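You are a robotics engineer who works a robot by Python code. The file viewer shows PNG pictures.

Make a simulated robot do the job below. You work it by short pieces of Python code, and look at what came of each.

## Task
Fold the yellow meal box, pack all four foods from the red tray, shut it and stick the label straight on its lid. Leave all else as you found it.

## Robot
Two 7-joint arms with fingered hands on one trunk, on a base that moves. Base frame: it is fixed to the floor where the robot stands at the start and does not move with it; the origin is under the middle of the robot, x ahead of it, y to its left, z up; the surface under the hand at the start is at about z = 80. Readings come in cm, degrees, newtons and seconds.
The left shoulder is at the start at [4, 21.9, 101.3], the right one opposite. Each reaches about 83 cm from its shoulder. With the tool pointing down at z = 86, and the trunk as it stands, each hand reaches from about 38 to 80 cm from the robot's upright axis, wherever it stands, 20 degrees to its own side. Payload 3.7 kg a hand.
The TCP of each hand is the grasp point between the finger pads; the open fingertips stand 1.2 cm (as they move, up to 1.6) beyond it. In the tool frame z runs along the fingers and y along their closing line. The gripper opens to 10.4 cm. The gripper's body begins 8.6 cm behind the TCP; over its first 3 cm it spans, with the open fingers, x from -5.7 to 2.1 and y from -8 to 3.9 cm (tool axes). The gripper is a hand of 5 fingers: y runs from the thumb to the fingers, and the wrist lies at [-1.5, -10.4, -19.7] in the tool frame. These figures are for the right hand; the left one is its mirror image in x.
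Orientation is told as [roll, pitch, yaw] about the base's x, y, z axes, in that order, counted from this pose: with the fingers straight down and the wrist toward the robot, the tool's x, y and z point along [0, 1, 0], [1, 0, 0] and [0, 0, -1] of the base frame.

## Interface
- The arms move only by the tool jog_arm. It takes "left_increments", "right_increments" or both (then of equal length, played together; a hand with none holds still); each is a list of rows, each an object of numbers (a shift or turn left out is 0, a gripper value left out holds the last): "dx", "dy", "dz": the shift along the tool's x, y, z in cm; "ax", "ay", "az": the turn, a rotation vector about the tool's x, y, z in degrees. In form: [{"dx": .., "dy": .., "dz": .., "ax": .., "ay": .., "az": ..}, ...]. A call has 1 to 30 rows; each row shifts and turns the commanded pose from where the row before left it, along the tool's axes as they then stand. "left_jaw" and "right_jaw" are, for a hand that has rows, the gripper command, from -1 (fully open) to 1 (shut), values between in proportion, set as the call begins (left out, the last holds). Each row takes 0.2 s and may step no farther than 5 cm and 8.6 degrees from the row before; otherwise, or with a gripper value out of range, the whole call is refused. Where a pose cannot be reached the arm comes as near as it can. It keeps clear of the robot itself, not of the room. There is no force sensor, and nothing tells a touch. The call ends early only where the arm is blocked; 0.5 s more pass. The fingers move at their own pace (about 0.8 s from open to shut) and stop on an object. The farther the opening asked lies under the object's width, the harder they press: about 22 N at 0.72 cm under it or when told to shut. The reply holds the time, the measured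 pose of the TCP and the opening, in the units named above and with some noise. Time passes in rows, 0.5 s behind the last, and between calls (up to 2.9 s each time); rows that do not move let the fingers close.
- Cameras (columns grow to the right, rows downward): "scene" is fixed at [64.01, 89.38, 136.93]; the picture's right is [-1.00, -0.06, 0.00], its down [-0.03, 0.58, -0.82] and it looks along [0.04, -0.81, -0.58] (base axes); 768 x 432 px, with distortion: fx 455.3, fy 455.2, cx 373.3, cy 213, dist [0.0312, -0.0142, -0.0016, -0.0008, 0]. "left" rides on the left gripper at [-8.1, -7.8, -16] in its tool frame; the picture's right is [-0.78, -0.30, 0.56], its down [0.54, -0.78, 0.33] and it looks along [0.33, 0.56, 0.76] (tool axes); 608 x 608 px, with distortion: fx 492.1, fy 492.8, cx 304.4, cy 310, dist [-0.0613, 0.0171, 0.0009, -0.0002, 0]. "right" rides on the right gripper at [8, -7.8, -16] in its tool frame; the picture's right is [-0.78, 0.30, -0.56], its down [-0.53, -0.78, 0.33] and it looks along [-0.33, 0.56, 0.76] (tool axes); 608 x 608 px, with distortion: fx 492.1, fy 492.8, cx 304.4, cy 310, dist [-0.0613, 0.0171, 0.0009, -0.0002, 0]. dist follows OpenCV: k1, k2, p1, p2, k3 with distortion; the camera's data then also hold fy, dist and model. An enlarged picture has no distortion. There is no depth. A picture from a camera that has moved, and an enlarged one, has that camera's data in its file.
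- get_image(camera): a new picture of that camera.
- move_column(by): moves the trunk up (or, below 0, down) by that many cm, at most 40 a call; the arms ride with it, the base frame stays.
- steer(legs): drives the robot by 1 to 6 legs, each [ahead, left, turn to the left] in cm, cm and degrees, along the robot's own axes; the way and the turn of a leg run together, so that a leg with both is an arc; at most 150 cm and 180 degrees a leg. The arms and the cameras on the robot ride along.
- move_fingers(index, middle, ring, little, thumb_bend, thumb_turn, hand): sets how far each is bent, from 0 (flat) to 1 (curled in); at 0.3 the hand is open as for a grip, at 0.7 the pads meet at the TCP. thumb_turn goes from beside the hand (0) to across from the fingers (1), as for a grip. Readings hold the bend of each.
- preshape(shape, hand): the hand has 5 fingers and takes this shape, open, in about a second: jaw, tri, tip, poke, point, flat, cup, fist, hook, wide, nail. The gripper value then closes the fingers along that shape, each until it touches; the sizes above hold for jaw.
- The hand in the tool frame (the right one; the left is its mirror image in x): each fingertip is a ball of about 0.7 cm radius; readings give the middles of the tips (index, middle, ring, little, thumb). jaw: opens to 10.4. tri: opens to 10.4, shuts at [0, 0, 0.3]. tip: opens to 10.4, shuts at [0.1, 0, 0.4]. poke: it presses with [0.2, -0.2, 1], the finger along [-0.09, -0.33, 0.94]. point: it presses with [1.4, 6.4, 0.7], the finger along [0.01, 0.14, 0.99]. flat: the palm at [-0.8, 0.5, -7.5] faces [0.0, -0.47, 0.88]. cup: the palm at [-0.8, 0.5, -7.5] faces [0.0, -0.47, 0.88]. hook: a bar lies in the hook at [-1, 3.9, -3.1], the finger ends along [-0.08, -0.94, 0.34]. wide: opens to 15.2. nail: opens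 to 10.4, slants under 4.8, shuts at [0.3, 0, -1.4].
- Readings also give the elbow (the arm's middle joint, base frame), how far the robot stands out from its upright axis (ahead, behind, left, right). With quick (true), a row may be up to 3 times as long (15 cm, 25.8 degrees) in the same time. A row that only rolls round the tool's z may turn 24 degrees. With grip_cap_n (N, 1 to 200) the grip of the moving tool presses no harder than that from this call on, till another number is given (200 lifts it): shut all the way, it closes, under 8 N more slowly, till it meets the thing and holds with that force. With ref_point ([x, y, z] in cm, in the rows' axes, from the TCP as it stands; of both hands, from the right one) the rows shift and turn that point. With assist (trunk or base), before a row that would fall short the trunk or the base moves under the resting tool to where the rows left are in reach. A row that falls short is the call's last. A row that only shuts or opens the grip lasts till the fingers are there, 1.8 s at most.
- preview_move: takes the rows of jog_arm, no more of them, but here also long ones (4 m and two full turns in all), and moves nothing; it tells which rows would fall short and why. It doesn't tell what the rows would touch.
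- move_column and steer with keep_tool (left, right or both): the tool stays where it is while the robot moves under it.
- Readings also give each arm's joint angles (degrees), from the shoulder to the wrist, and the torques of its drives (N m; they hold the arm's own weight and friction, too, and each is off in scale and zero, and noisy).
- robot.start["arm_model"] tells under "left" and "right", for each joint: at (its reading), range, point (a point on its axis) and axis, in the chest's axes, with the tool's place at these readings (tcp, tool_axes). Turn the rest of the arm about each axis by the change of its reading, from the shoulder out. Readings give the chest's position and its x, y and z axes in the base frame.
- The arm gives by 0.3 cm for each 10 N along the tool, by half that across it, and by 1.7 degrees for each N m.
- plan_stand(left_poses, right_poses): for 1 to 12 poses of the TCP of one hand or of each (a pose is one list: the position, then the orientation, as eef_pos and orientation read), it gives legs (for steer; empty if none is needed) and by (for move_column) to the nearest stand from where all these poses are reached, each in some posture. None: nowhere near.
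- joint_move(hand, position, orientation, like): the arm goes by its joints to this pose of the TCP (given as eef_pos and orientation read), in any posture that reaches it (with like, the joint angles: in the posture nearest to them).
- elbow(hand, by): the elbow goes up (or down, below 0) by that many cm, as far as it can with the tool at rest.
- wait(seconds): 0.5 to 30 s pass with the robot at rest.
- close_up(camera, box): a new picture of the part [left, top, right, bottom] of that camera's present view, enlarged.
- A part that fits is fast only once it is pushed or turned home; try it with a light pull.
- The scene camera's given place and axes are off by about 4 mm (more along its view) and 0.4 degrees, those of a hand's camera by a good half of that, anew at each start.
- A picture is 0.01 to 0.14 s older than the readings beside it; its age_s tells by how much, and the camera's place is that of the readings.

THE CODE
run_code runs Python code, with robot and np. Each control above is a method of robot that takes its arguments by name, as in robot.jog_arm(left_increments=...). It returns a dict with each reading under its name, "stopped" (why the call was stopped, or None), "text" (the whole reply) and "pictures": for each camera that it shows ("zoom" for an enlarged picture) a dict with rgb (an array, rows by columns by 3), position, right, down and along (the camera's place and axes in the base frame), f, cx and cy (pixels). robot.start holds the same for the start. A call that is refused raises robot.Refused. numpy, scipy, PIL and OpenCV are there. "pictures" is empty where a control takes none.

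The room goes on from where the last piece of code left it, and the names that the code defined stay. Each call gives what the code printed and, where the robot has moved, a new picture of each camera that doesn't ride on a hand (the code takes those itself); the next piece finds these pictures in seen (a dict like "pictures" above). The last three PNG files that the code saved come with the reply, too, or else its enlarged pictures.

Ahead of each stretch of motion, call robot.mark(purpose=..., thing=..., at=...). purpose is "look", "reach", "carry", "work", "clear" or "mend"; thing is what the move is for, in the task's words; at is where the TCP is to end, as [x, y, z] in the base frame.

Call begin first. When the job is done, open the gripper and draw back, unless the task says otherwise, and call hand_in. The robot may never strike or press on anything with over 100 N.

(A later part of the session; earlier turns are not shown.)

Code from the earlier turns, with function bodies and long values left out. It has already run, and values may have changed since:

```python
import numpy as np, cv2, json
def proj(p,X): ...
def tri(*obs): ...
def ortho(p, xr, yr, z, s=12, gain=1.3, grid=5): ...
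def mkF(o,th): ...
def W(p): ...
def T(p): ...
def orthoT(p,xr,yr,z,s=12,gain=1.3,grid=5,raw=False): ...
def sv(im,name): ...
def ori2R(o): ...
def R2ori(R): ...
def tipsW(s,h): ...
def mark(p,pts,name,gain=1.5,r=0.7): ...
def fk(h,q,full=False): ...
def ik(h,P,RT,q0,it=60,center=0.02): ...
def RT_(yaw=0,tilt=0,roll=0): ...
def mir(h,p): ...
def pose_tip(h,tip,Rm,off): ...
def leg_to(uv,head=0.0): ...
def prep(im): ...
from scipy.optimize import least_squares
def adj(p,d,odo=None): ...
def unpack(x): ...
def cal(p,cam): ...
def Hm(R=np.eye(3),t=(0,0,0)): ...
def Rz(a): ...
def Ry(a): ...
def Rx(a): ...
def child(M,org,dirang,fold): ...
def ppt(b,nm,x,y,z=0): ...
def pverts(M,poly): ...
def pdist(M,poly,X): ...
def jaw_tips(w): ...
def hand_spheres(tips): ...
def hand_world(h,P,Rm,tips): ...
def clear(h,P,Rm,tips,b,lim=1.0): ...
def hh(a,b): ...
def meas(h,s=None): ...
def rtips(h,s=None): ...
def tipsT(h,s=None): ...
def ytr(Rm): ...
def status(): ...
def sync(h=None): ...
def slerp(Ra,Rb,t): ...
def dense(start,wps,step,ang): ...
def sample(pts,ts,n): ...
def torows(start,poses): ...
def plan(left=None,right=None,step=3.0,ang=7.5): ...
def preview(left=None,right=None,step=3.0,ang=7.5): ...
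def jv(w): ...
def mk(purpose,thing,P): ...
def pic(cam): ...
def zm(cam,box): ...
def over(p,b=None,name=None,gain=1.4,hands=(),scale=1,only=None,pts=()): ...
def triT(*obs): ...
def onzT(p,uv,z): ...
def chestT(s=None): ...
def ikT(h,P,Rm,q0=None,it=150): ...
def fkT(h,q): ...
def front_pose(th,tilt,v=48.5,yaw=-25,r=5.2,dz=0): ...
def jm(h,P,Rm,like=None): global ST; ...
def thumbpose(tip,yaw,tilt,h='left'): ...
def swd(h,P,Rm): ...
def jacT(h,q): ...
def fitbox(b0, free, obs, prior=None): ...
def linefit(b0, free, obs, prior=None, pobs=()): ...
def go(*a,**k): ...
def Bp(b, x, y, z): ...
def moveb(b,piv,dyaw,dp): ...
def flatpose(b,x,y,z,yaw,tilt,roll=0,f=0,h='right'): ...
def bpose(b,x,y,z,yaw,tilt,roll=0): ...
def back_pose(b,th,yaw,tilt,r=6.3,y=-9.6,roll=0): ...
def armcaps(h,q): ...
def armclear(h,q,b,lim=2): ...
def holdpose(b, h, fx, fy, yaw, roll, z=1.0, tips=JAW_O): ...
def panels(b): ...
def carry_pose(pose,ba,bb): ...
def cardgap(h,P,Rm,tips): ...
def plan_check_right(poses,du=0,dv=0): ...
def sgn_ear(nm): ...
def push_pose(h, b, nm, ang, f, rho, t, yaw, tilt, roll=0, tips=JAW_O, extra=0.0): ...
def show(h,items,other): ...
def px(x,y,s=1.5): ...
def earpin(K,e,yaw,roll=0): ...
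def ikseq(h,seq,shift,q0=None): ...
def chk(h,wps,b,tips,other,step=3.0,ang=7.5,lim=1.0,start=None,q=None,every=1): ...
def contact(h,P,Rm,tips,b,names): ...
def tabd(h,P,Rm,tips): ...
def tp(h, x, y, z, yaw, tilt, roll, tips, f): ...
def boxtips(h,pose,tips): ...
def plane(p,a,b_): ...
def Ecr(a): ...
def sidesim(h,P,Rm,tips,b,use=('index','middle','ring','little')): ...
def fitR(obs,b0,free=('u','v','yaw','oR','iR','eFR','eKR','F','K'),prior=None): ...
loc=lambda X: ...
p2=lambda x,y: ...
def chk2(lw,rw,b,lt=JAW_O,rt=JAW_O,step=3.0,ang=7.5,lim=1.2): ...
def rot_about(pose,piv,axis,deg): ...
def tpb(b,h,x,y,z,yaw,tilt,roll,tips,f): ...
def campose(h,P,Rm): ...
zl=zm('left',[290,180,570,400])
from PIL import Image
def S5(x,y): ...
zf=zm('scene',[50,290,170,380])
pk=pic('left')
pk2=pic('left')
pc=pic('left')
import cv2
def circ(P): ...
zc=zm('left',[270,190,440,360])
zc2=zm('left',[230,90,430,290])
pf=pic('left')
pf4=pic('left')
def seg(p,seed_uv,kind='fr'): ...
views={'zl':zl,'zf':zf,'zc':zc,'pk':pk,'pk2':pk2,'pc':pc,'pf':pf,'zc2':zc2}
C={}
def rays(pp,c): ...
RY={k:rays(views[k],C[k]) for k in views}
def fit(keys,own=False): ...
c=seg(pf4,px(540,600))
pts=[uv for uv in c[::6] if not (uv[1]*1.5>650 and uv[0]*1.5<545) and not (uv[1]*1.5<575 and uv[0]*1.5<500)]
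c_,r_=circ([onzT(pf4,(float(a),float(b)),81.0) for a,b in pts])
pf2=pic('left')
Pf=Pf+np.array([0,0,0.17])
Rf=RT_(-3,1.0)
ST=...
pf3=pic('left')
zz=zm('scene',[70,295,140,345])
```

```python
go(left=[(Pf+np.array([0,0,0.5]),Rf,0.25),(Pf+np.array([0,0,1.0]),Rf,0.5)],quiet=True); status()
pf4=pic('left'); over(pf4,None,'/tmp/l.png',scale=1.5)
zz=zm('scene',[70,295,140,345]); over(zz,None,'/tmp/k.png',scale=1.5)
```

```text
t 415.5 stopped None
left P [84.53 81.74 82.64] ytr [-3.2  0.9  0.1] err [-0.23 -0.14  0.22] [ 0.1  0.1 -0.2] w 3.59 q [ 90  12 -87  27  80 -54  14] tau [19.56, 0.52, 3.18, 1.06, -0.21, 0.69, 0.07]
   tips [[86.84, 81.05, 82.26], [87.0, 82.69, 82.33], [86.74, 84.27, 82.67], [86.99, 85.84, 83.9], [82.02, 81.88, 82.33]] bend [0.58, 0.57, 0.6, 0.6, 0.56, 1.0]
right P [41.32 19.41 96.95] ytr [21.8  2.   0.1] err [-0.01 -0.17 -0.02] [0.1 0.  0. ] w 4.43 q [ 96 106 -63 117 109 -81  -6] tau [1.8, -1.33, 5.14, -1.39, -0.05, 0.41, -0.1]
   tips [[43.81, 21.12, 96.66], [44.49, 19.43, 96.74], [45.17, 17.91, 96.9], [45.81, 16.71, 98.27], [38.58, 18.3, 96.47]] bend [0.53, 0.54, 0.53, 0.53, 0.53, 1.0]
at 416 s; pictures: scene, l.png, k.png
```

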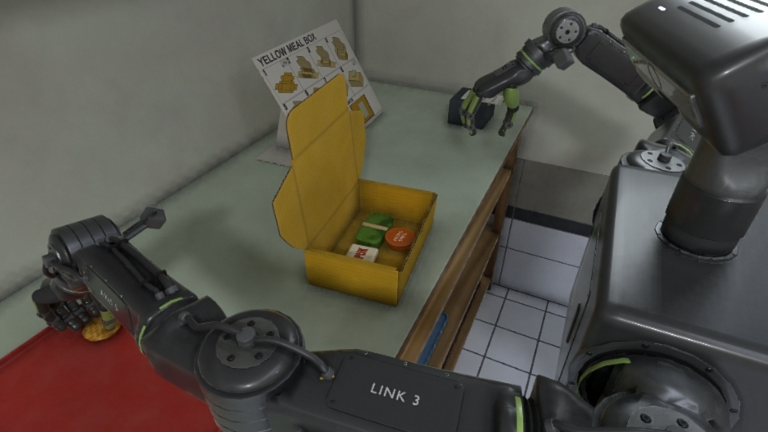

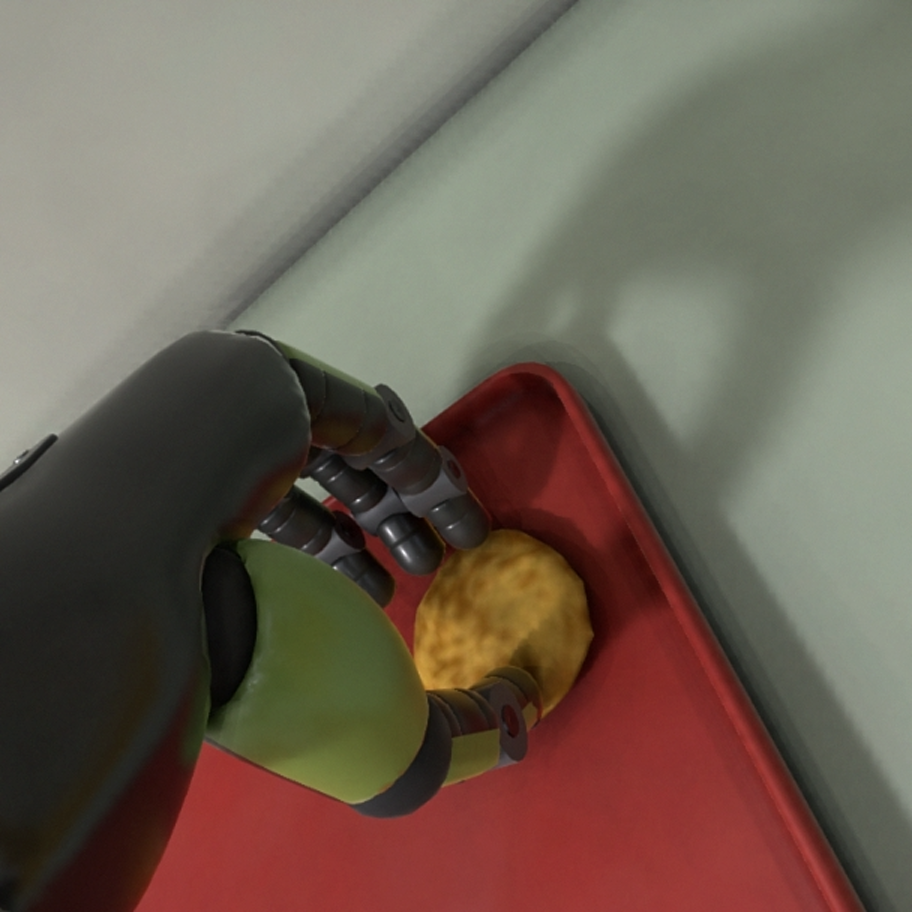

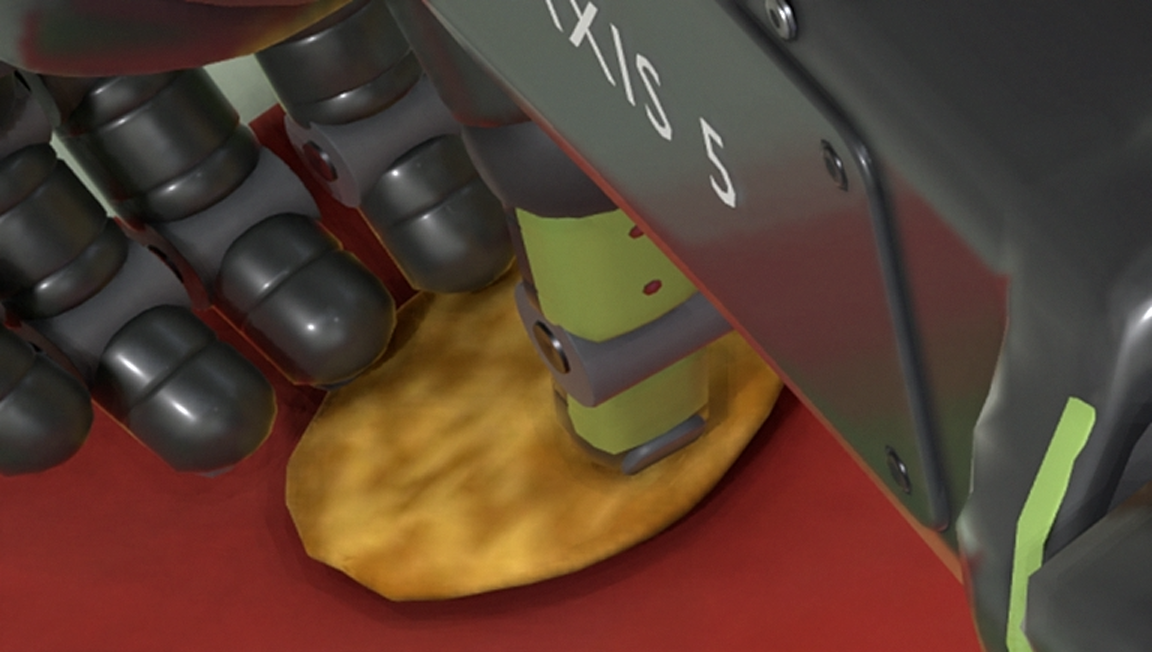

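```python
mk('mend','fritter',Pf)
Ph=Pf+np.array([-0.3,0,2.8])
go(left=[(Ph,Rf,1.8)],quiet=True,lj=jv(5.0),grip_cap_n=200)
ST=robot.preshape(shape='nail',hand='left'); print(ST['left_gripper_width'],ST['left_fingertips'],ST['left_bend'])
NAIL={}
for w in (6.0,4.8):
    go(left=[(Ph,Rf)],quiet=True,lj=1-2*w/10.4)
    NAIL[w]=np.array(ST['left_fingertips']); print(w,ST['left_gripper_width'],ST['left_fingertips'],ST['left_bend'])
    over(pic('left'),None,f'/tmp/n{w}.png',scale=1.5)
zz=zm('scene',[40,260,150,345]); over(zz,None,'/tmp/k.png',scale=1.5)
print(jv(6.0),1-2*6/10.4)
```

```text
9.84 [[0.06, 5.94, 0.17], [0.97, -0.43, -4.21], [2.43, -0.68, -5.32], [3.71, -0.91, -5.84], [-0.07, -5.91, 0.13]] [0.3, 0.9, 0.94, 0.94, 0.3, 0.98]
6.0 6.02 [[0.07, 3.72, -0.5], [0.88, -0.39, -4.68], [2.51, -0.68, -5.46], [3.64, -0.78, -6.11], [0.14, -3.81, -0.58]] [0.51, 0.93, 0.95, 0.96, 0.38, 1.0]
4.8 4.91 [[-0.15, 3.16, -1.4], [0.88, -0.39, -4.68], [2.51, -0.68, -5.46], [3.7, -0.8, -6.14], [-0.06, -3.23, -1.42]] [0.6, 0.93, 0.95, 0.96, 0.38, 1.0]
-0.15384615384615374 -0.15384615384615374
at 420 s; pictures: scene, n6.0.png, n4.8.png, k.png
```

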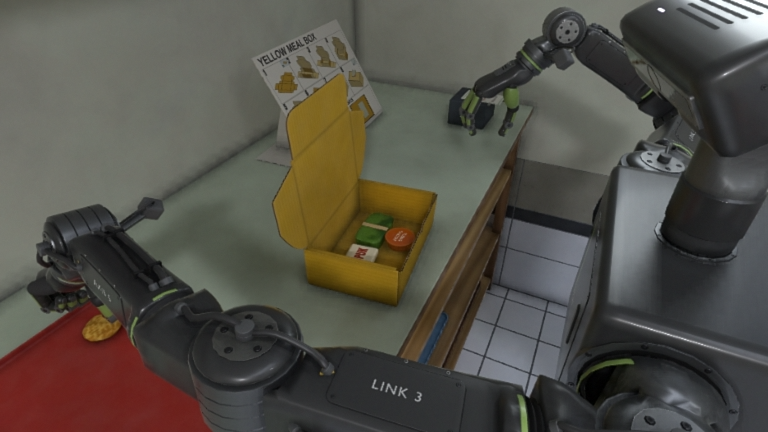

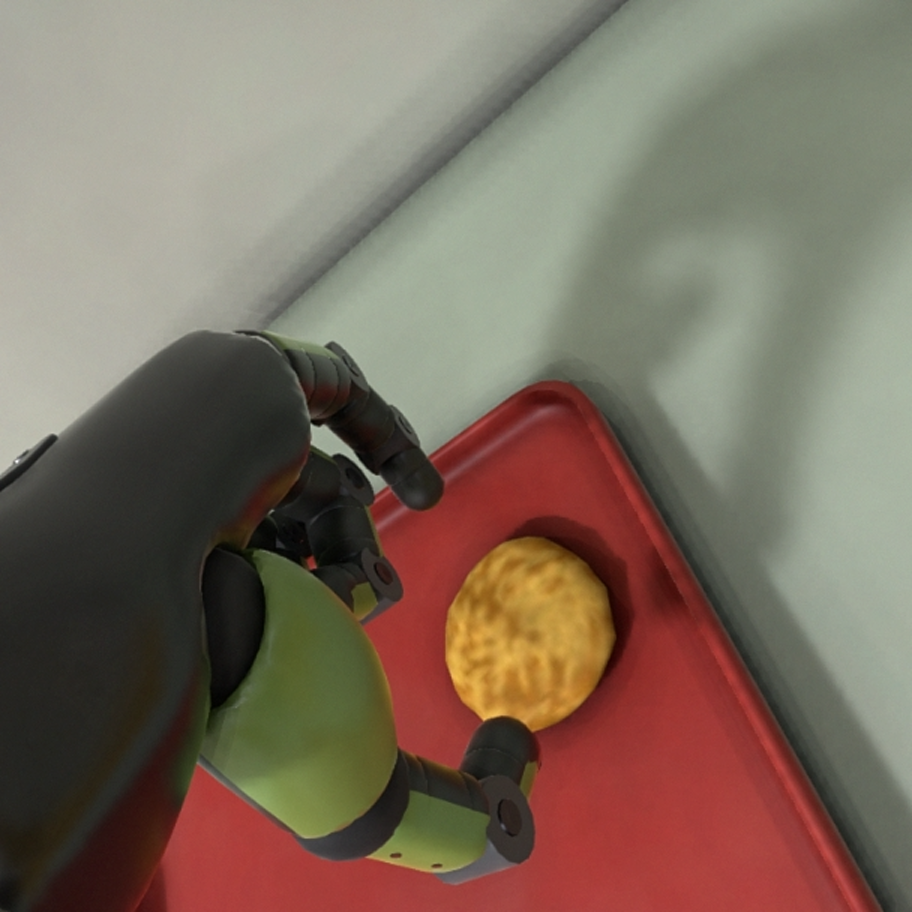

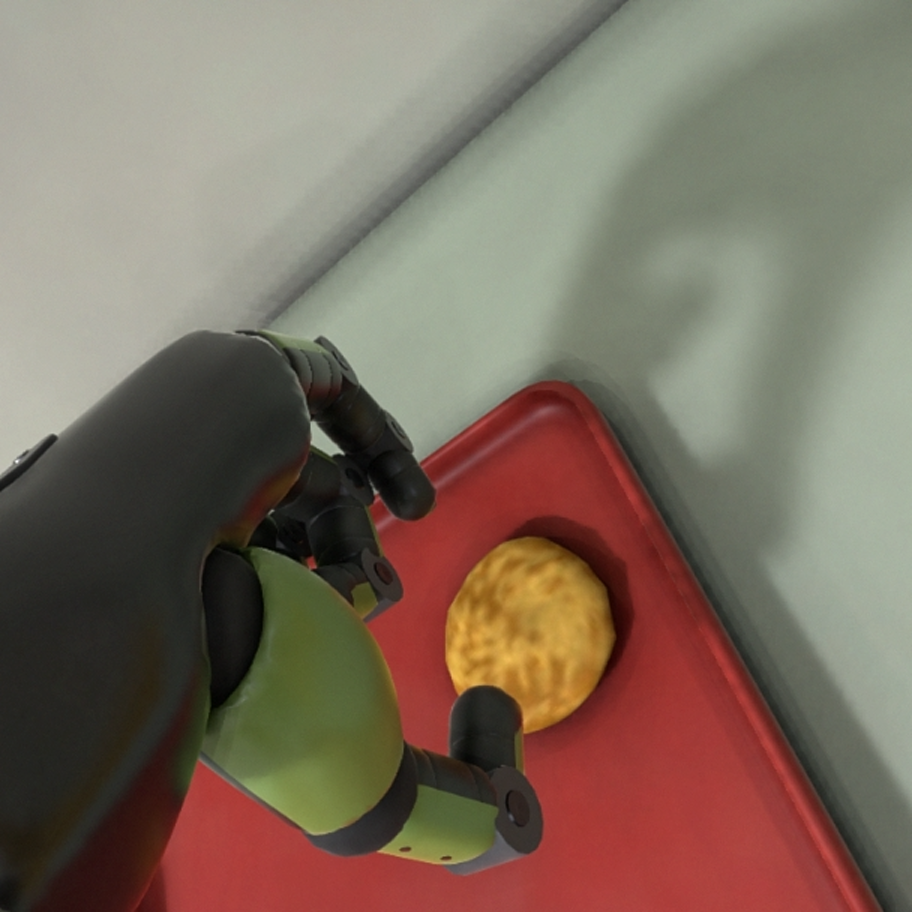

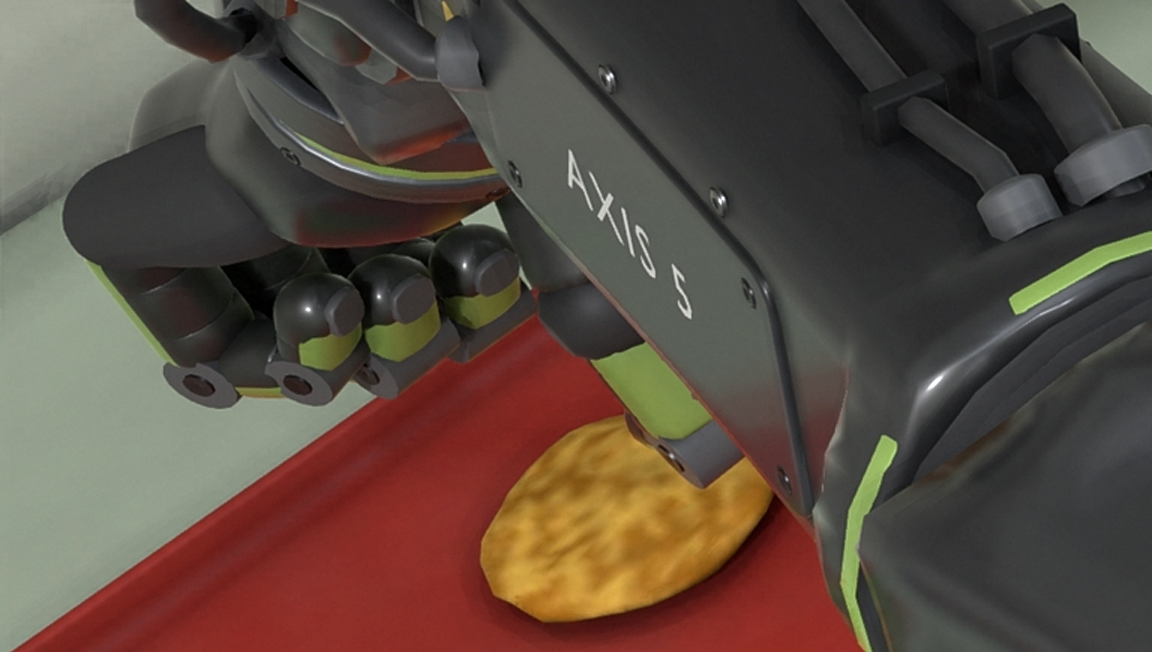

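```python
pn=pic('left')
c=seg(pn,px(550,600)); pts=[uv for uv in c[::6] if not (uv[1]*1.5>675 and uv[0]*1.5<535)]
c_,r_=circ([onzT(pn,(float(a),float(b)),81.05) for a,b in pts]); print(c_,r_)
Cf=c_-np.array([0.05,0.0])
Rf=RT_(-3,0.6)
Pn=np.array([Cf[0]+0.25,Cf[1]+0.12,80.35]); print(Pn,swd('left',Pn,Rf))
go(left=[(Pn+np.array([0,0,1.5]),Rf,1.2),(Pn,Rf,0.5)],quiet=True,lj=jv(5.6)); status(); print(ST['left_fingertips'])
pf4=pic('left'); over(pf4,None,'/tmp/l.png',scale=1.5)
zz=zm('scene',[70,295,140,345]); over(zz,None,'/tmp/k.png',scale=1.5)
```

```text
[84.23 81.95] 2.76
[84.43 82.07 80.35] 60.5
t 421.1 stopped None
left P [84.26 82.   80.5 ] ytr [-3.2  0.6  0. ] err [-0.17 -0.07  0.15] [-0.  -0.  -0.2] w 5.58 q [ 90  14 -92  29  83 -52  15] tau [18.12, 0.38, 3.07, 1.01, -0.27, 0.63, 0.14]
   tips [[87.71, 81.77, 81.39], [83.87, 82.9, 85.18], [83.67, 84.54, 85.95], [83.65, 85.75, 86.57], [80.63, 82.22, 81.42]] bend [0.53, 0.93, 0.95, 0.96, 0.38, 1.0]
right P [41.29 19.38 96.96] ytr [21.8  2.   0.1] err [-0.03 -0.19 -0.01] [0.1 0.  0. ] w 4.43 q [ 96 106 -63 117 109 -81  -6] tau [1.58, -1.72, 5.42, -1.63, -0.03, 0.46, -0.08]
   tips [[43.78, 21.1, 96.67], [44.47, 19.41, 96.75], [45.15, 17.89, 96.91], [45.79, 16.69, 98.28], [38.55, 18.28, 96.48]] bend [0.53, 0.54, 0.53, 0.53, 0.53, 1.0]
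[[-0.03, 3.46, -0.85], [0.88, -0.39, -4.68], [2.51, -0.68, -5.46], [3.71, -0.76, -6.08], [0.02, -3.63, -0.96]]
at 421 s; pictures: scene, l.png, k.png
```

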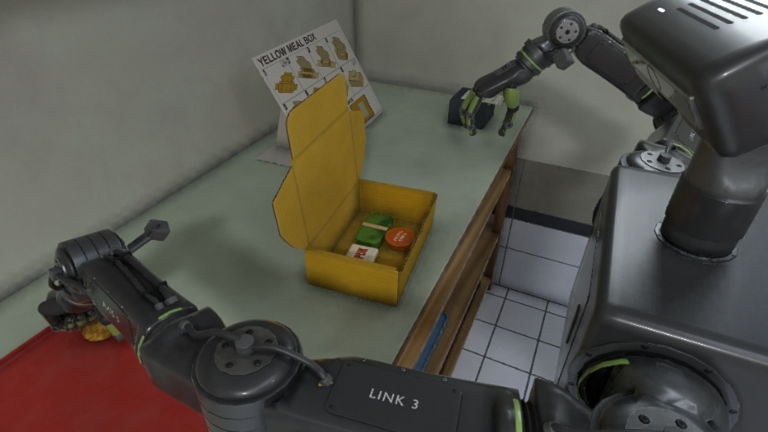

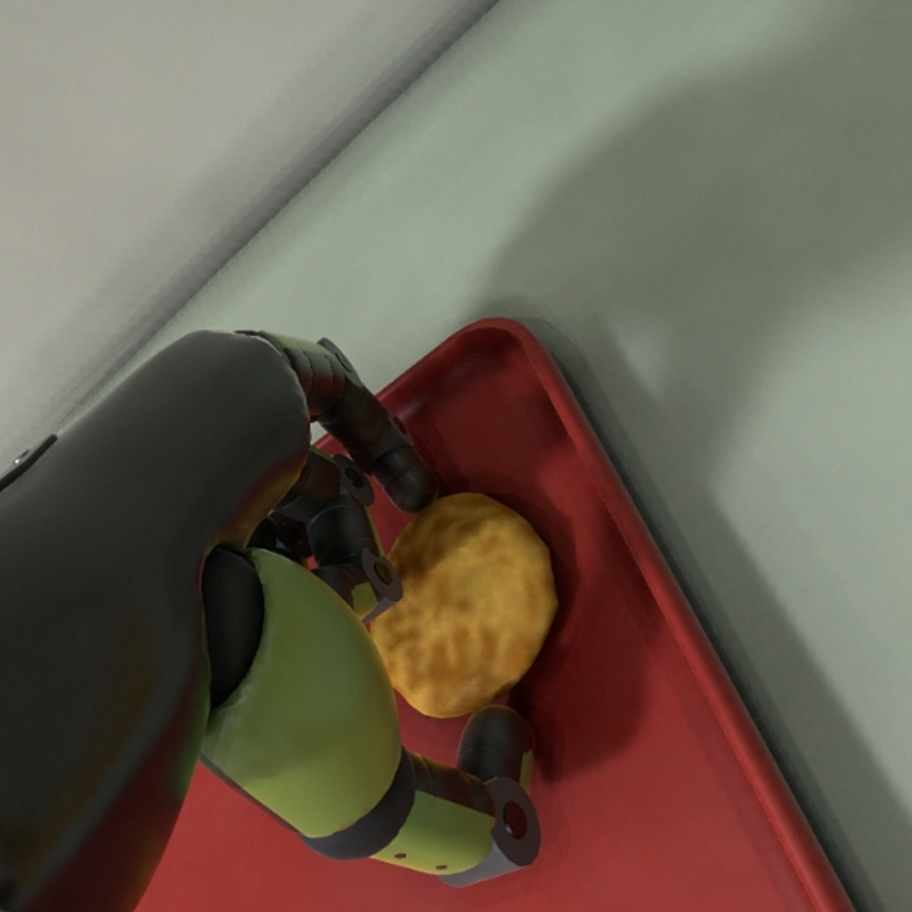

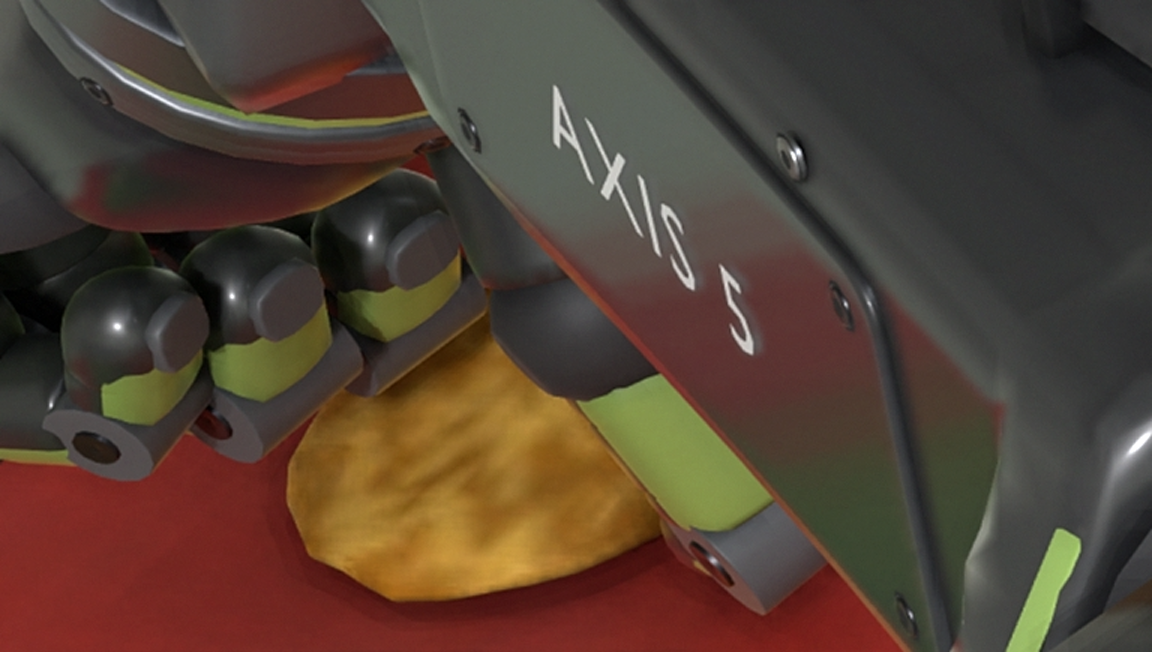

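```python
Pn2=Pn-np.array([0,0,0.35])
go(left=[(Pn2,Rf,0.35)],quiet=True); status(); print(ST['left_fingertips'])
```

```text
t 421.7 stopped None
left P [84.15 81.96 80.41] ytr [-3.2  0.7  0. ] err [-0.28 -0.11  0.41] [-0.  -0.1 -0.2] w 5.57 q [ 89  14 -92  29  83 -52  15] tau [15.49, -0.41, 2.41, -0.24, -0.21, 0.28, 0.03]
   tips [[87.59, 81.73, 81.3], [83.75, 82.86, 85.08], [83.54, 84.5, 85.86], [83.52, 85.71, 86.48], [80.51, 82.18, 81.33]] bend [0.53, 0.93, 0.95, 0.96, 0.38, 1.0]
right P [41.12 19.48 96.89] ytr [21.8  2.   0. ] err [-0.2  -0.09 -0.08] [0. 0. 0.] w 4.43 q [ 96 106 -63 117 109 -81  -6] tau [1.39, -2.07, 5.36, -1.72, -0.07, 0.4, -0.09]
   tips [[43.61, 21.2, 96.6], [44.3, 19.51, 96.68], [44.97, 17.99, 96.85], [45.62, 16.79, 98.22], [38.38, 18.38, 96.41]] bend [0.53, 0.54, 0.53, 0.53, 0.53, 1.0]
[[-0.03, 3.46, -0.85], [0.88, -0.39, -4.68], [2.51, -0.68, -5.46], [3.71, -0.76, -6.08], [0.02, -3.63, -0.96]]
at 422 s; pictures: scene
```

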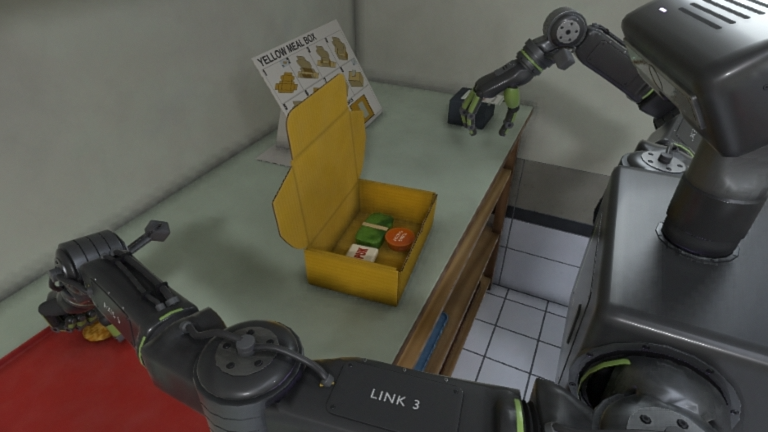

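```python
Pn3=Pn2-np.array([0,0,0.4])
go(left=[(Pn3,Rf,0.2)],quiet=True,lj=1.0,grip_cap_n=5); status(); print(ST['left_fingertips'])
for i in range(4):
    w0=ST['left_gripper_width']; ST=robot.wait(seconds=0.5)
    print(ST['clock'],ST['left_gripper_width'],ST['left_bend'],np.round(tipsT('left'),2)[[0,4]].tolist())
    if abs(w0-ST['left_gripper_width'])<0.1: break
status()
pf4=pic('left'); over(pf4,None,'/tmp/l.png',scale=1.5)
zz=zm('left',[220,290,400,520]); over(zz,None,'/tmp/k.png',scale=1.5)
```

```text
t 422.6 stopped None
left P [84.1  81.73 80.11] ytr [-3.2  0.7  0. ] err [-0.33 -0.34  0.51] [-0.  -0.1 -0.2] w 5.14 q [ 89  14 -92  28  82 -51  15] tau [15.05, -0.54, 1.64, 0.18, -0.13, -0.04, -0.07]
   tips [[87.23, 81.47, 81.21], [83.69, 82.64, 85.07], [83.5, 84.23, 85.76], [83.48, 85.41, 86.53], [80.92, 81.99, 81.29]] bend [0.57, 0.95, 0.96, 0.98, 0.38, 1.0]
right P [41.1  19.47 96.89] ytr [21.8  2.   0.1] err [-0.22 -0.1  -0.08] [0.1 0.  0. ] w 4.43 q [ 96 106 -63 117 109 -81  -6] tau [1.74, -1.37, 5.61, -1.53, -0.06, 0.42, -0.04]
   tips [[43.6, 21.19, 96.6], [44.28, 19.49, 96.68], [44.96, 17.97, 96.84], [45.6, 16.77, 98.21], [38.36, 18.36, 96.41]] bend [0.53, 0.54, 0.53, 0.53, 0.53, 1.0]
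[[-0.09, 3.15, -1.06], [0.88, -0.4, -4.97], [2.46, -0.67, -5.66], [3.64, -0.75, -6.43], [0.08, -3.18, -1.22]]
423.1 4.93 [0.6, 0.98, 0.99, 1.0, 0.38, 1.0] [[87.23, 81.67, 81.21], [80.96, 82.12, 81.25]]
423.6 4.93 [0.61, 1.0, 1.0, 1.0, 0.39, 1.0] [[87.2, 81.66, 81.2], [81.01, 82.02, 81.29]]
t 423.6 stopped None
left P [84.17 81.9  79.92] ytr [-3.2  0.5  0. ] err [-0.26 -0.17  0.32] [ 0.   0.1 -0.2] w 4.93 q [ 89  14 -92  28  82 -52  15] tau [17.02, 0.32, 2.5, 0.51, -0.19, 0.5, 0.04]
   tips [[87.2, 81.66, 81.2], [83.86, 82.73, 85.63], [83.72, 84.39, 86.21], [83.63, 85.49, 86.77], [81.01, 82.02, 81.29]] bend [0.61, 1.0, 1.0, 1.0, 0.39, 1.0]
right P [41.13 19.49 96.89] ytr [21.8  2.   0. ] err [-0.19 -0.08 -0.08] [0. 0. 0.] w 4.43 q [ 96 106 -63 117 109 -81  -6] tau [1.79, -1.76, 5.44, -1.44, -0.02, 0.43, -0.05]
   tips [[43.62, 21.21, 96.6], [44.31, 19.51, 96.68], [44.98, 17.99, 96.85], [45.63, 16.8, 98.22], [38.39, 18.38, 96.41]] bend [0.53, 0.54, 0.53, 0.53, 0.53, 1.0]
at 424 s; pictures: scene, l.png, k.png
```

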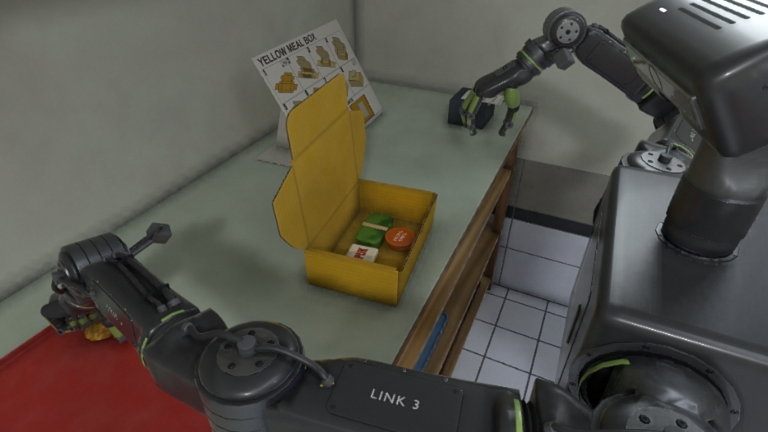

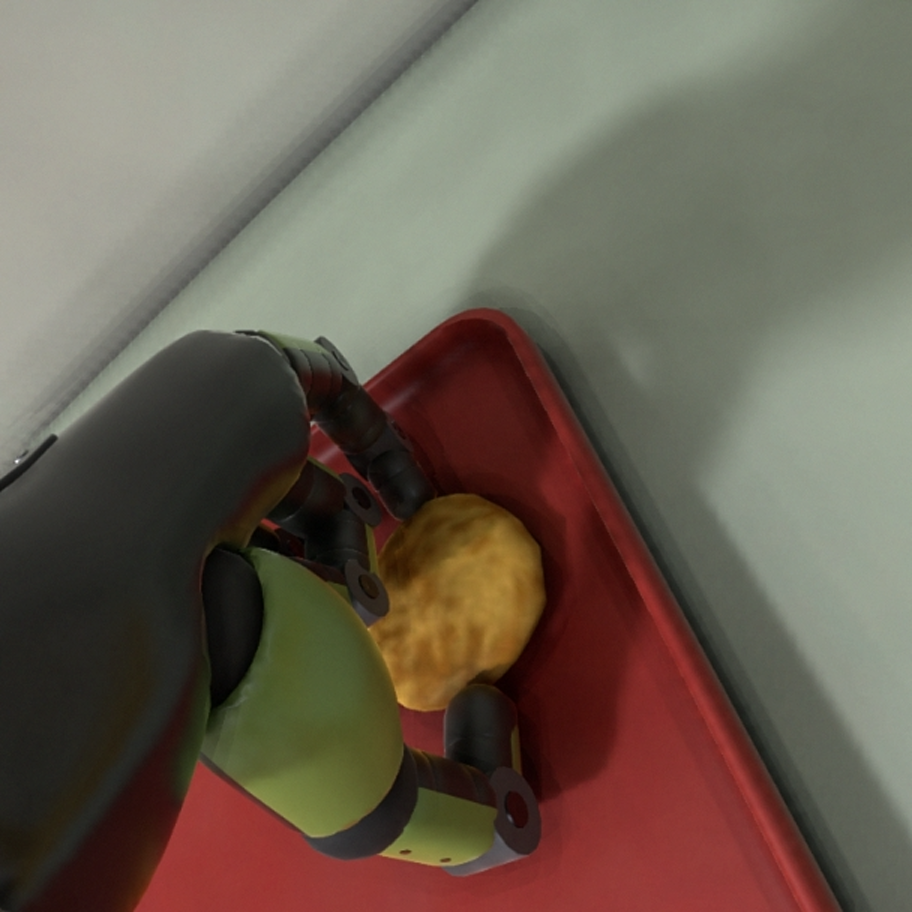

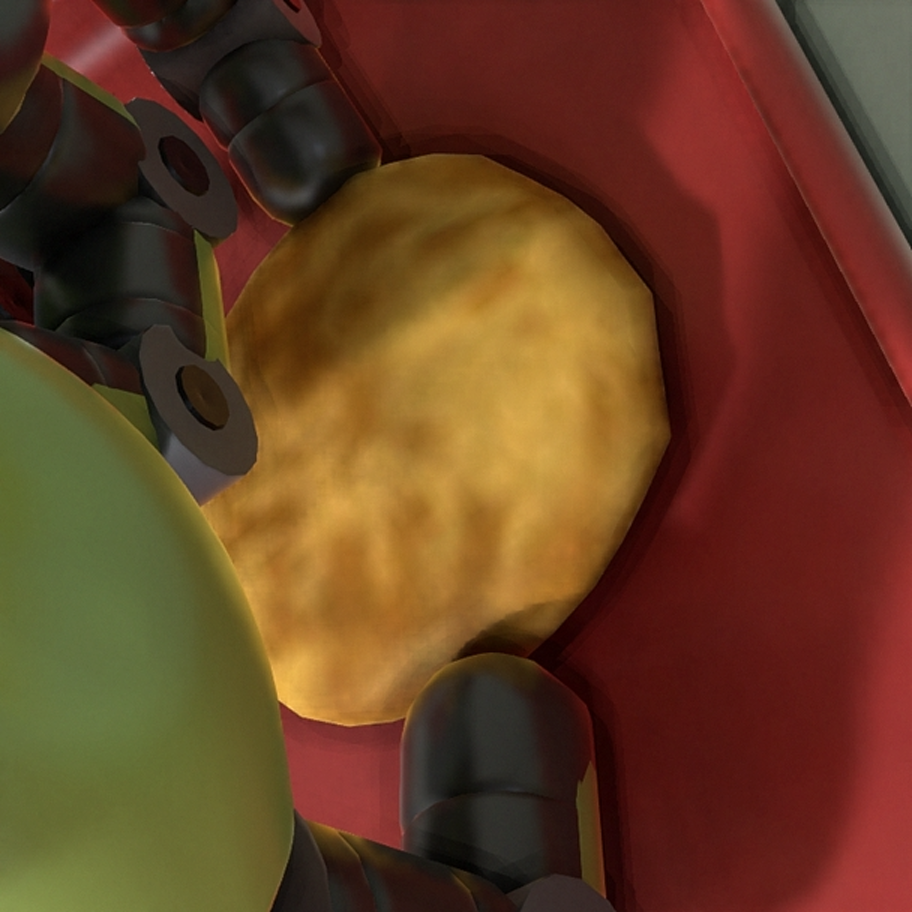

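```python
go(left=[(Pn3+np.array([0,0,0.8]),Rf,0.2),(Pn3+np.array([0,0,1.5]),Rf,0.35)],quiet=True); status(); print(ST['left_fingertips'])
pf4=pic('left'); over(pf4,None,'/tmp/l.png',scale=1.5)
zz=zm('scene',[70,295,140,345]); over(zz,None,'/tmp/k.png',scale=1.5)
```

```text
t 425.2 stopped None
left P [84.2  82.04 81.28] ytr [-3.2  0.6  0. ] err [-0.23 -0.03  0.18] [-0.  -0.  -0.2] w 3.32 q [ 90  14 -91  29  82 -53  15] tau [19.72, -0.2, 3.84, 0.65, -0.14, 0.58, 0.04]
   tips [[86.39, 81.7, 82.7], [83.79, 83.01, 86.09], [83.5, 84.57, 86.9], [83.54, 85.77, 87.48], [81.69, 81.96, 82.73]] bend [0.7, 0.94, 0.96, 0.97, 0.46, 1.0]
right P [41.26 19.39 96.95] ytr [21.8  2.   0.1] err [-0.06 -0.18 -0.02] [0.1 0.  0. ] w 4.43 q [ 96 106 -63 117 109 -81  -6] tau [1.58, -1.8, 5.66, -1.75, -0.07, 0.37, -0.11]
   tips [[43.75, 21.11, 96.66], [44.44, 19.41, 96.74], [45.11, 17.9, 96.9], [45.76, 16.7, 98.27], [38.52, 18.29, 96.47]] bend [0.53, 0.54, 0.53, 0.53, 0.53, 1.0]
[[-0.22, 2.22, -1.4], [0.94, -0.41, -4.81], [2.48, -0.78, -5.63], [3.68, -0.8, -6.21], [-0.22, -2.48, -1.48]]
at 426 s; pictures: scene, l.png, k.png
```

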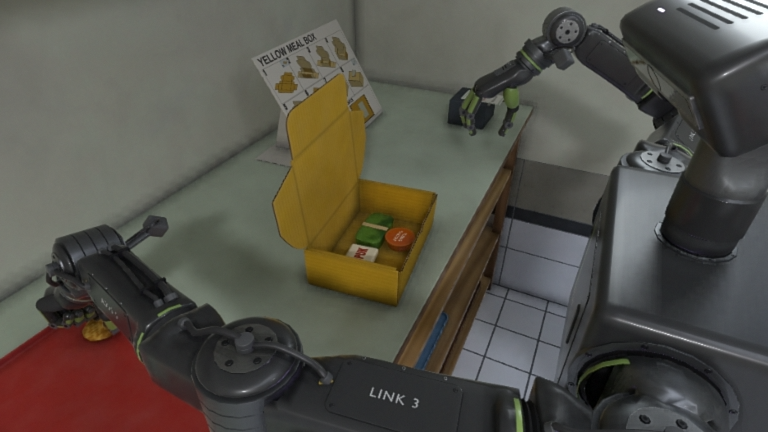

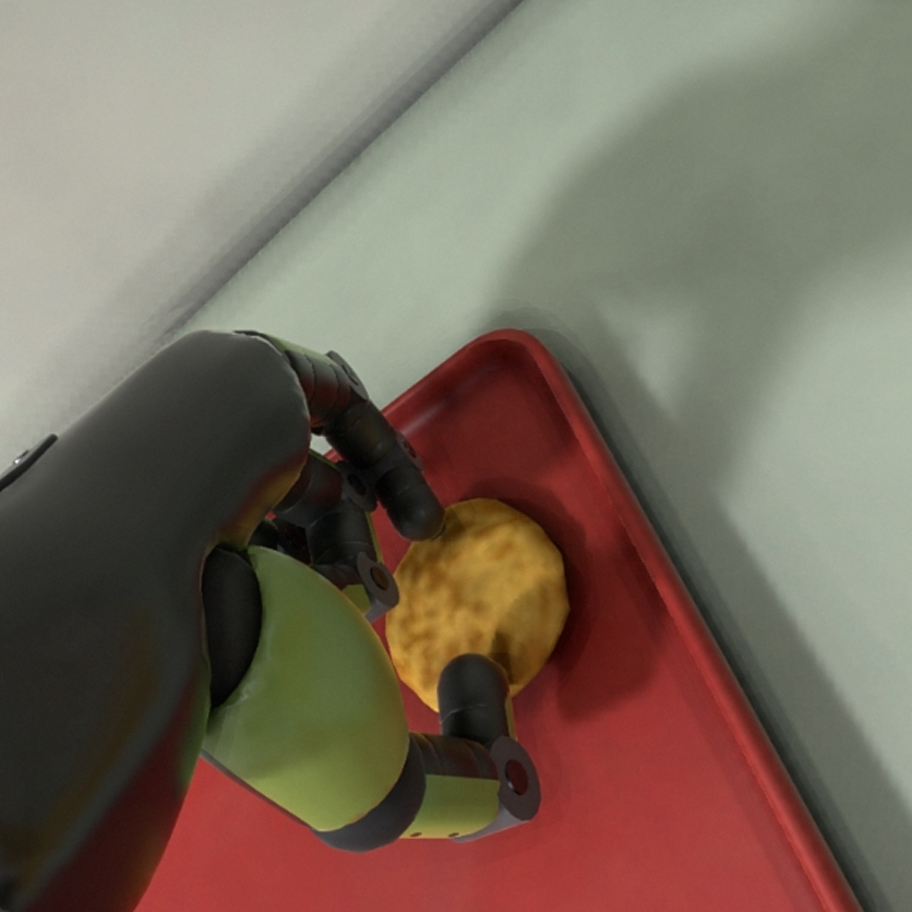

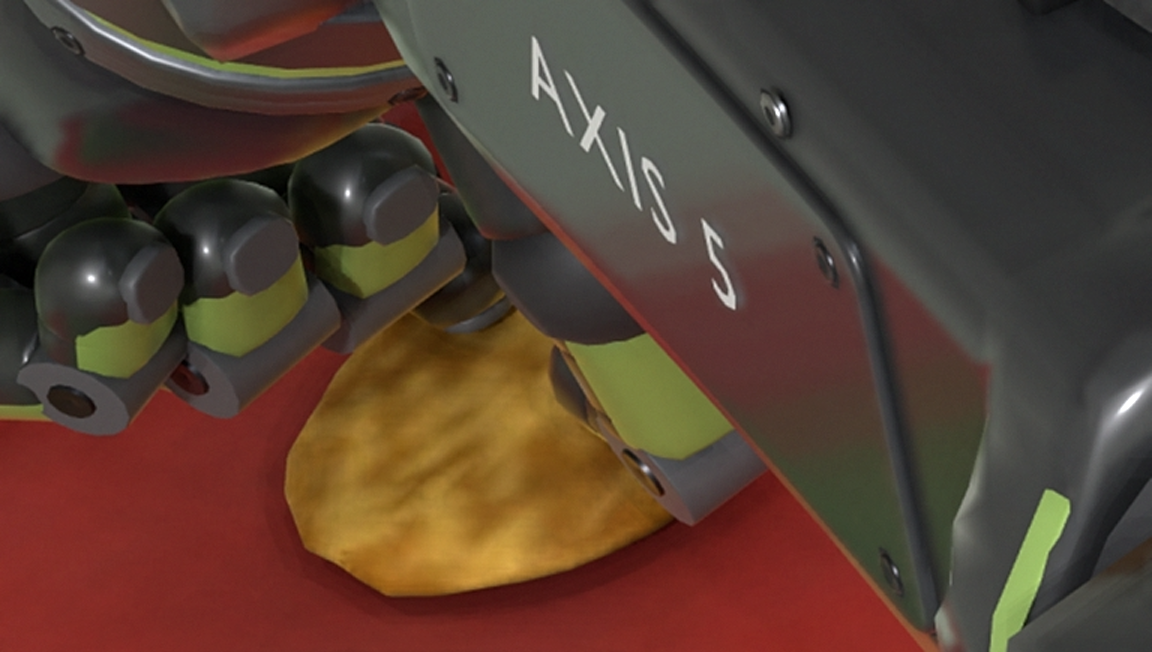

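```python
c=seg(pf3,px(490,610))
for z in (80.7,81.0,81.3):
    P=np.array([onzT(pf3,(float(a),float(b)),z) for a,b in c[::5]]); 
    ctr,rr=circ([p for p,uv in zip(P,c[::5]) if uv[1]*1.5<690 and not (uv[0]*1.5<430 and uv[1]*1.5>630)])
    a=np.degrees(np.arctan2(P[:,1]-ctr[1],P[:,0]-ctr[0])); rad=np.linalg.norm(P[:,:2]-ctr,axis=1)
    print(z,ctr,rr,[round(float(np.median(rad[np.abs((a-t+180)%360-180)<15])),2) for t in range(-150,181,30)])
im=cv2.resize(pf3['rgb'][300:520,230:420],None,fx=5,fy=5,interpolation=cv2.INTER_CUBIC); im=np.clip(im*1.4,0,255).astype(np.uint8)
for t in [(81.07,81.94,81.35),(87.28,81.08,81.37),(87.25,82.73,81.33),(86.82,84.35,81.69)]:
    X=W(t); uv=proj(pf3,X)[0]; d=(X-pf3['position'])@np.array(pf3['along'])
    cv2.circle(im,(int((uv[0]-230+.5)*5),int((uv[1]-300+.5)*5)),int(0.7/d*pf3['f']*5),(0,255,255),1)
Image.fromarray(im).save('/tmp/k.png')
# cup bottom -> tray floor
for nm,pp,pts in [('zf',zf,[(515,562),(560,583),(610,586),(680,560),(740,510),(768,455)]),('pk2',pk2,[(190+x/6,y/6) for x,y in [(270,985),(330,1008),(400,1000),(500,935),(590,830),(640,710)]])]:
    for z in (80.2,80.5,80.8):
        print(nm,z,[round(float(np.linalg.norm(onzT(pp,px(*a) if nm=='zf' else a,z)[:2]-np.array([77.5,84.72]))),2) for a in pts])
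```

```text
80.7 [84.67 82.45] 3.0 [3.09, 3.26, 3.16, 2.88, 2.64, 2.93, 2.31, 2.92, 2.36, 3.34, 2.79, 2.8]
81.0 [84.52 82.3 ] 2.95 [3.04, 3.2, 3.1, 2.82, 2.59, 2.88, 2.26, 2.86, 2.32, 3.28, 2.74, 2.75]
81.3 [84.37 82.15] 2.9 [2.99, 3.14, 3.04, 2.77, 2.53, 2.82, 2.22, 2.81, 2.28, 3.23, 2.7, 2.71]
zf 80.2 [2.44, 2.3, 2.36, 2.34, 2.36, 2.47]
zf 80.5 [2.46, 2.48, 2.61, 2.64, 2.6, 2.58]
zf 80.8 [2.53, 2.67, 2.88, 2.93, 2.85, 2.72]
pk2 80.2 [2.62, 2.47, 2.41, 2.26, 2.23, 2.34]
pk2 80.5 [2.59, 2.63, 2.71, 2.67, 2.63, 2.6]
pk2 80.8 [2.63, 2.84, 3.04, 3.07, 3.03, 2.9]
at 426 s; pictures: k.png
```

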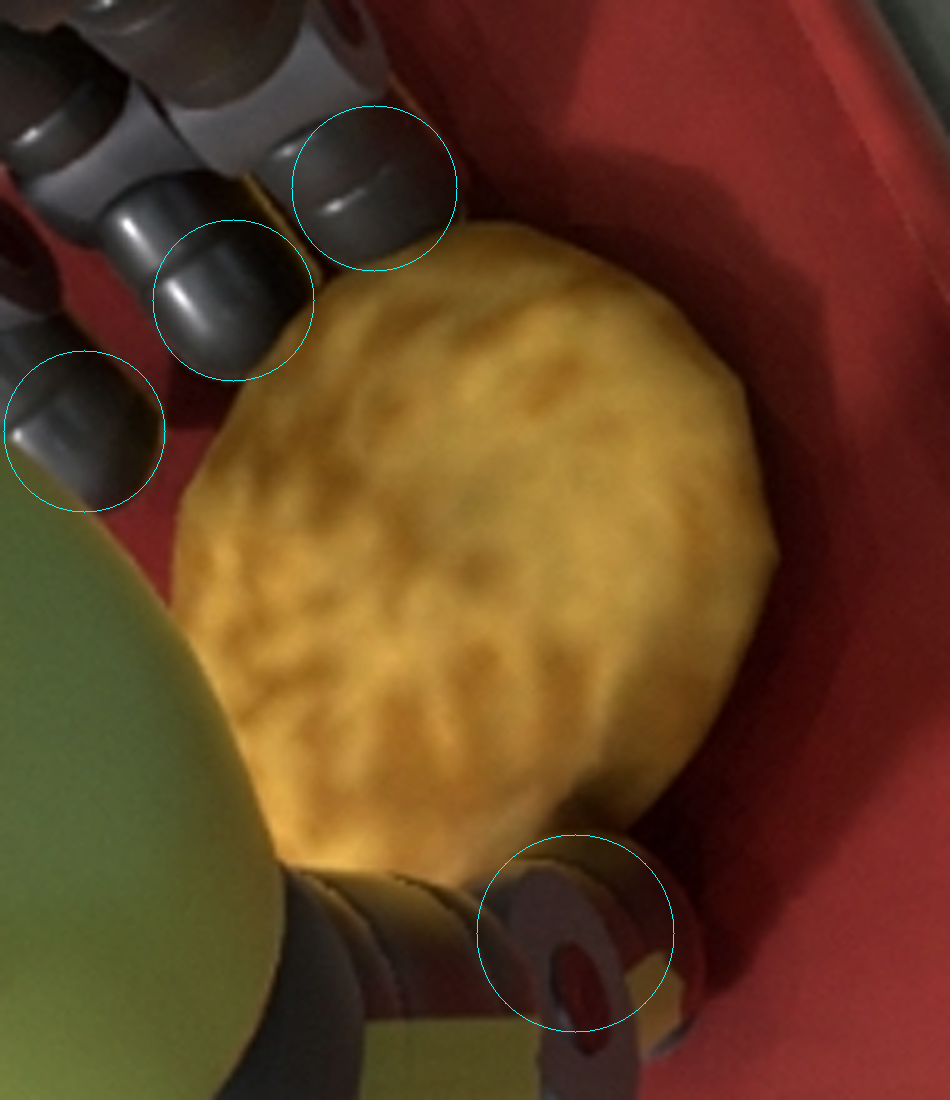

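```python
FC=np.array([84.2,81.88]); Rf=RT_(-3,-1.6)
def thumb_at(P,Rm,tip): return np.array(P)-Rm@np.array(tip)
Pt=thumb_at([FC[0]-2.35,FC[1]+0.0,81.8],Rf,[0,-1.15,0.3]); print(Pt,swd('left',Pt,Rf))
OFF=np.array([0.2,0.12,-0.15])   # the arm's standing error out here
mk('mend','fritter',Pt)
go(left=[(Pt+OFF+np.array([0,0,1.6]),Rf,1.3)],quiet=True,grip_cap_n=8)
ST=robot.move_fingers(index=0.39,middle=0.39,ring=0.37,little=0.37,thumb_bend=0.67,thumb_turn=1.0,hand='left'); status(); print(ST['left_fingertips'])
pf4=pic('left'); over(pf4,None,'/tmp/l.png',scale=1.5)
```

```text
[83.01 81.82 82.07] 59.7
t 428.4 stopped None
left P [82.97 81.77 83.68] ytr [-3.3 -1.7  0.1] err [-0.24 -0.17  0.16] [ 0.1  0.1 -0.3] w 0.45 q [ 93  16 -91  33  82 -58  17] tau [19.58, 0.22, 3.5, 0.39, -0.23, 0.7, 0.05]
   tips [[84.73, 81.07, 84.25], [82.9, 82.67, 87.65], [82.71, 84.55, 88.54], [82.51, 85.27, 89.28], [82.65, 81.1, 84.34]] bend [0.7, 0.88, 0.9, 0.93, 0.62, 1.0]
right P [41.26 19.39 96.95] ytr [21.8  2.   0.1] err [-0.06 -0.18 -0.02] [0.1 0.  0. ] w 4.43 q [ 96 106 -63 117 109 -81  -6] tau [1.36, -1.44, 5.18, -1.73, -0.07, 0.38, -0.15]
   tips [[43.75, 21.11, 96.66], [44.44, 19.41, 96.74], [45.11, 17.9, 96.9], [45.76, 16.7, 98.27], [38.52, 18.29, 96.47]] bend [0.53, 0.54, 0.53, 0.53, 0.53, 1.0]
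[[-0.59, 1.78, -0.62], [0.9, -0.24, -3.96], [2.77, -0.56, -4.84], [3.48, -0.82, -5.57], [-0.68, -0.3, -0.65]]
at 428 s; pictures: scene, l.png
```

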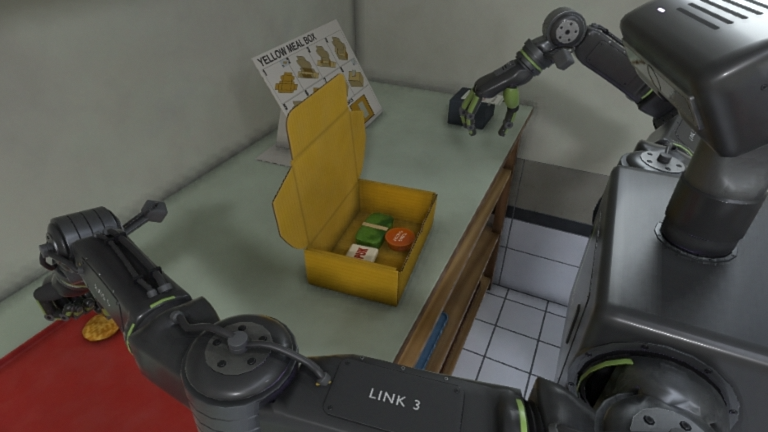

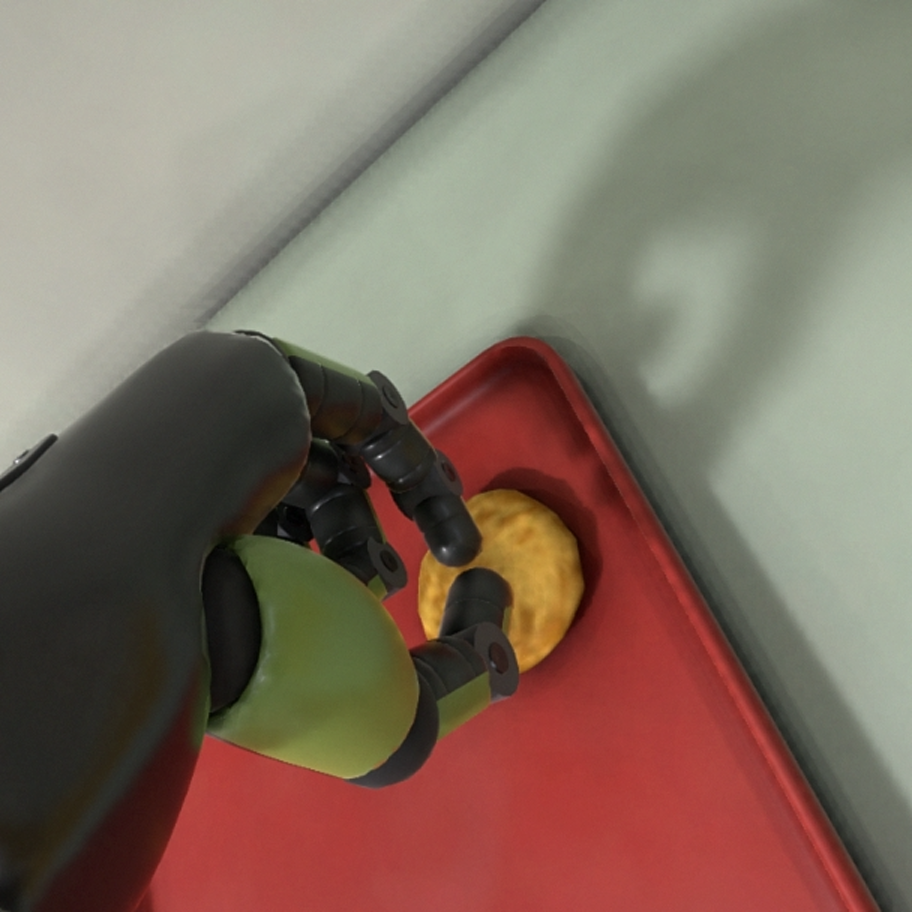

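```python
ST=robot.jog_arm(left_increments=[{'dx':0}]*3,grip_cap_n=200); status(); print(ST['left_fingertips'],ST['left_shape'])
pf4=pic('left'); over(pf4,None,'/tmp/l.png',scale=1.5)
```

```text
t 429.4 stopped None
left P [82.96 81.78 83.68] ytr [-3.3 -1.8  0.1] err [-0.24 -0.16  0.16] [ 0.1  0.2 -0.3] w 3.17 q [ 93  16 -91  33  82 -58  17] tau [19.44, -0.23, 3.7, 0.48, -0.22, 0.67, 0.03]
   tips [[86.26, 81.02, 83.42], [84.67, 82.68, 85.43], [84.07, 84.47, 86.29], [83.37, 85.56, 87.35], [81.74, 81.86, 83.4]] bend [0.51, 0.74, 0.77, 0.8, 0.66, 1.0]
right P [41.26 19.39 96.95] ytr [21.8  2.   0.1] err [-0.06 -0.18 -0.02] [0.1 0.  0. ] w 4.43 q [ 96 106 -63 117 109 -81  -6] tau [1.41, -1.24, 5.2, -1.74, 0.01, 0.42, -0.12]
   tips [[43.75, 21.11, 96.66], [44.44, 19.41, 96.74], [45.11, 17.9, 96.9], [45.76, 16.7, 98.27], [38.52, 18.29, 96.47]] bend [0.53, 0.54, 0.53, 0.53, 0.53, 1.0]
[[-0.57, 3.34, 0.15], [1.0, 1.6, -1.8], [2.76, 0.87, -2.63], [3.81, 0.07, -3.67], [0.01, -1.22, 0.32]] fingers
at 429 s; pictures: scene, l.png
```

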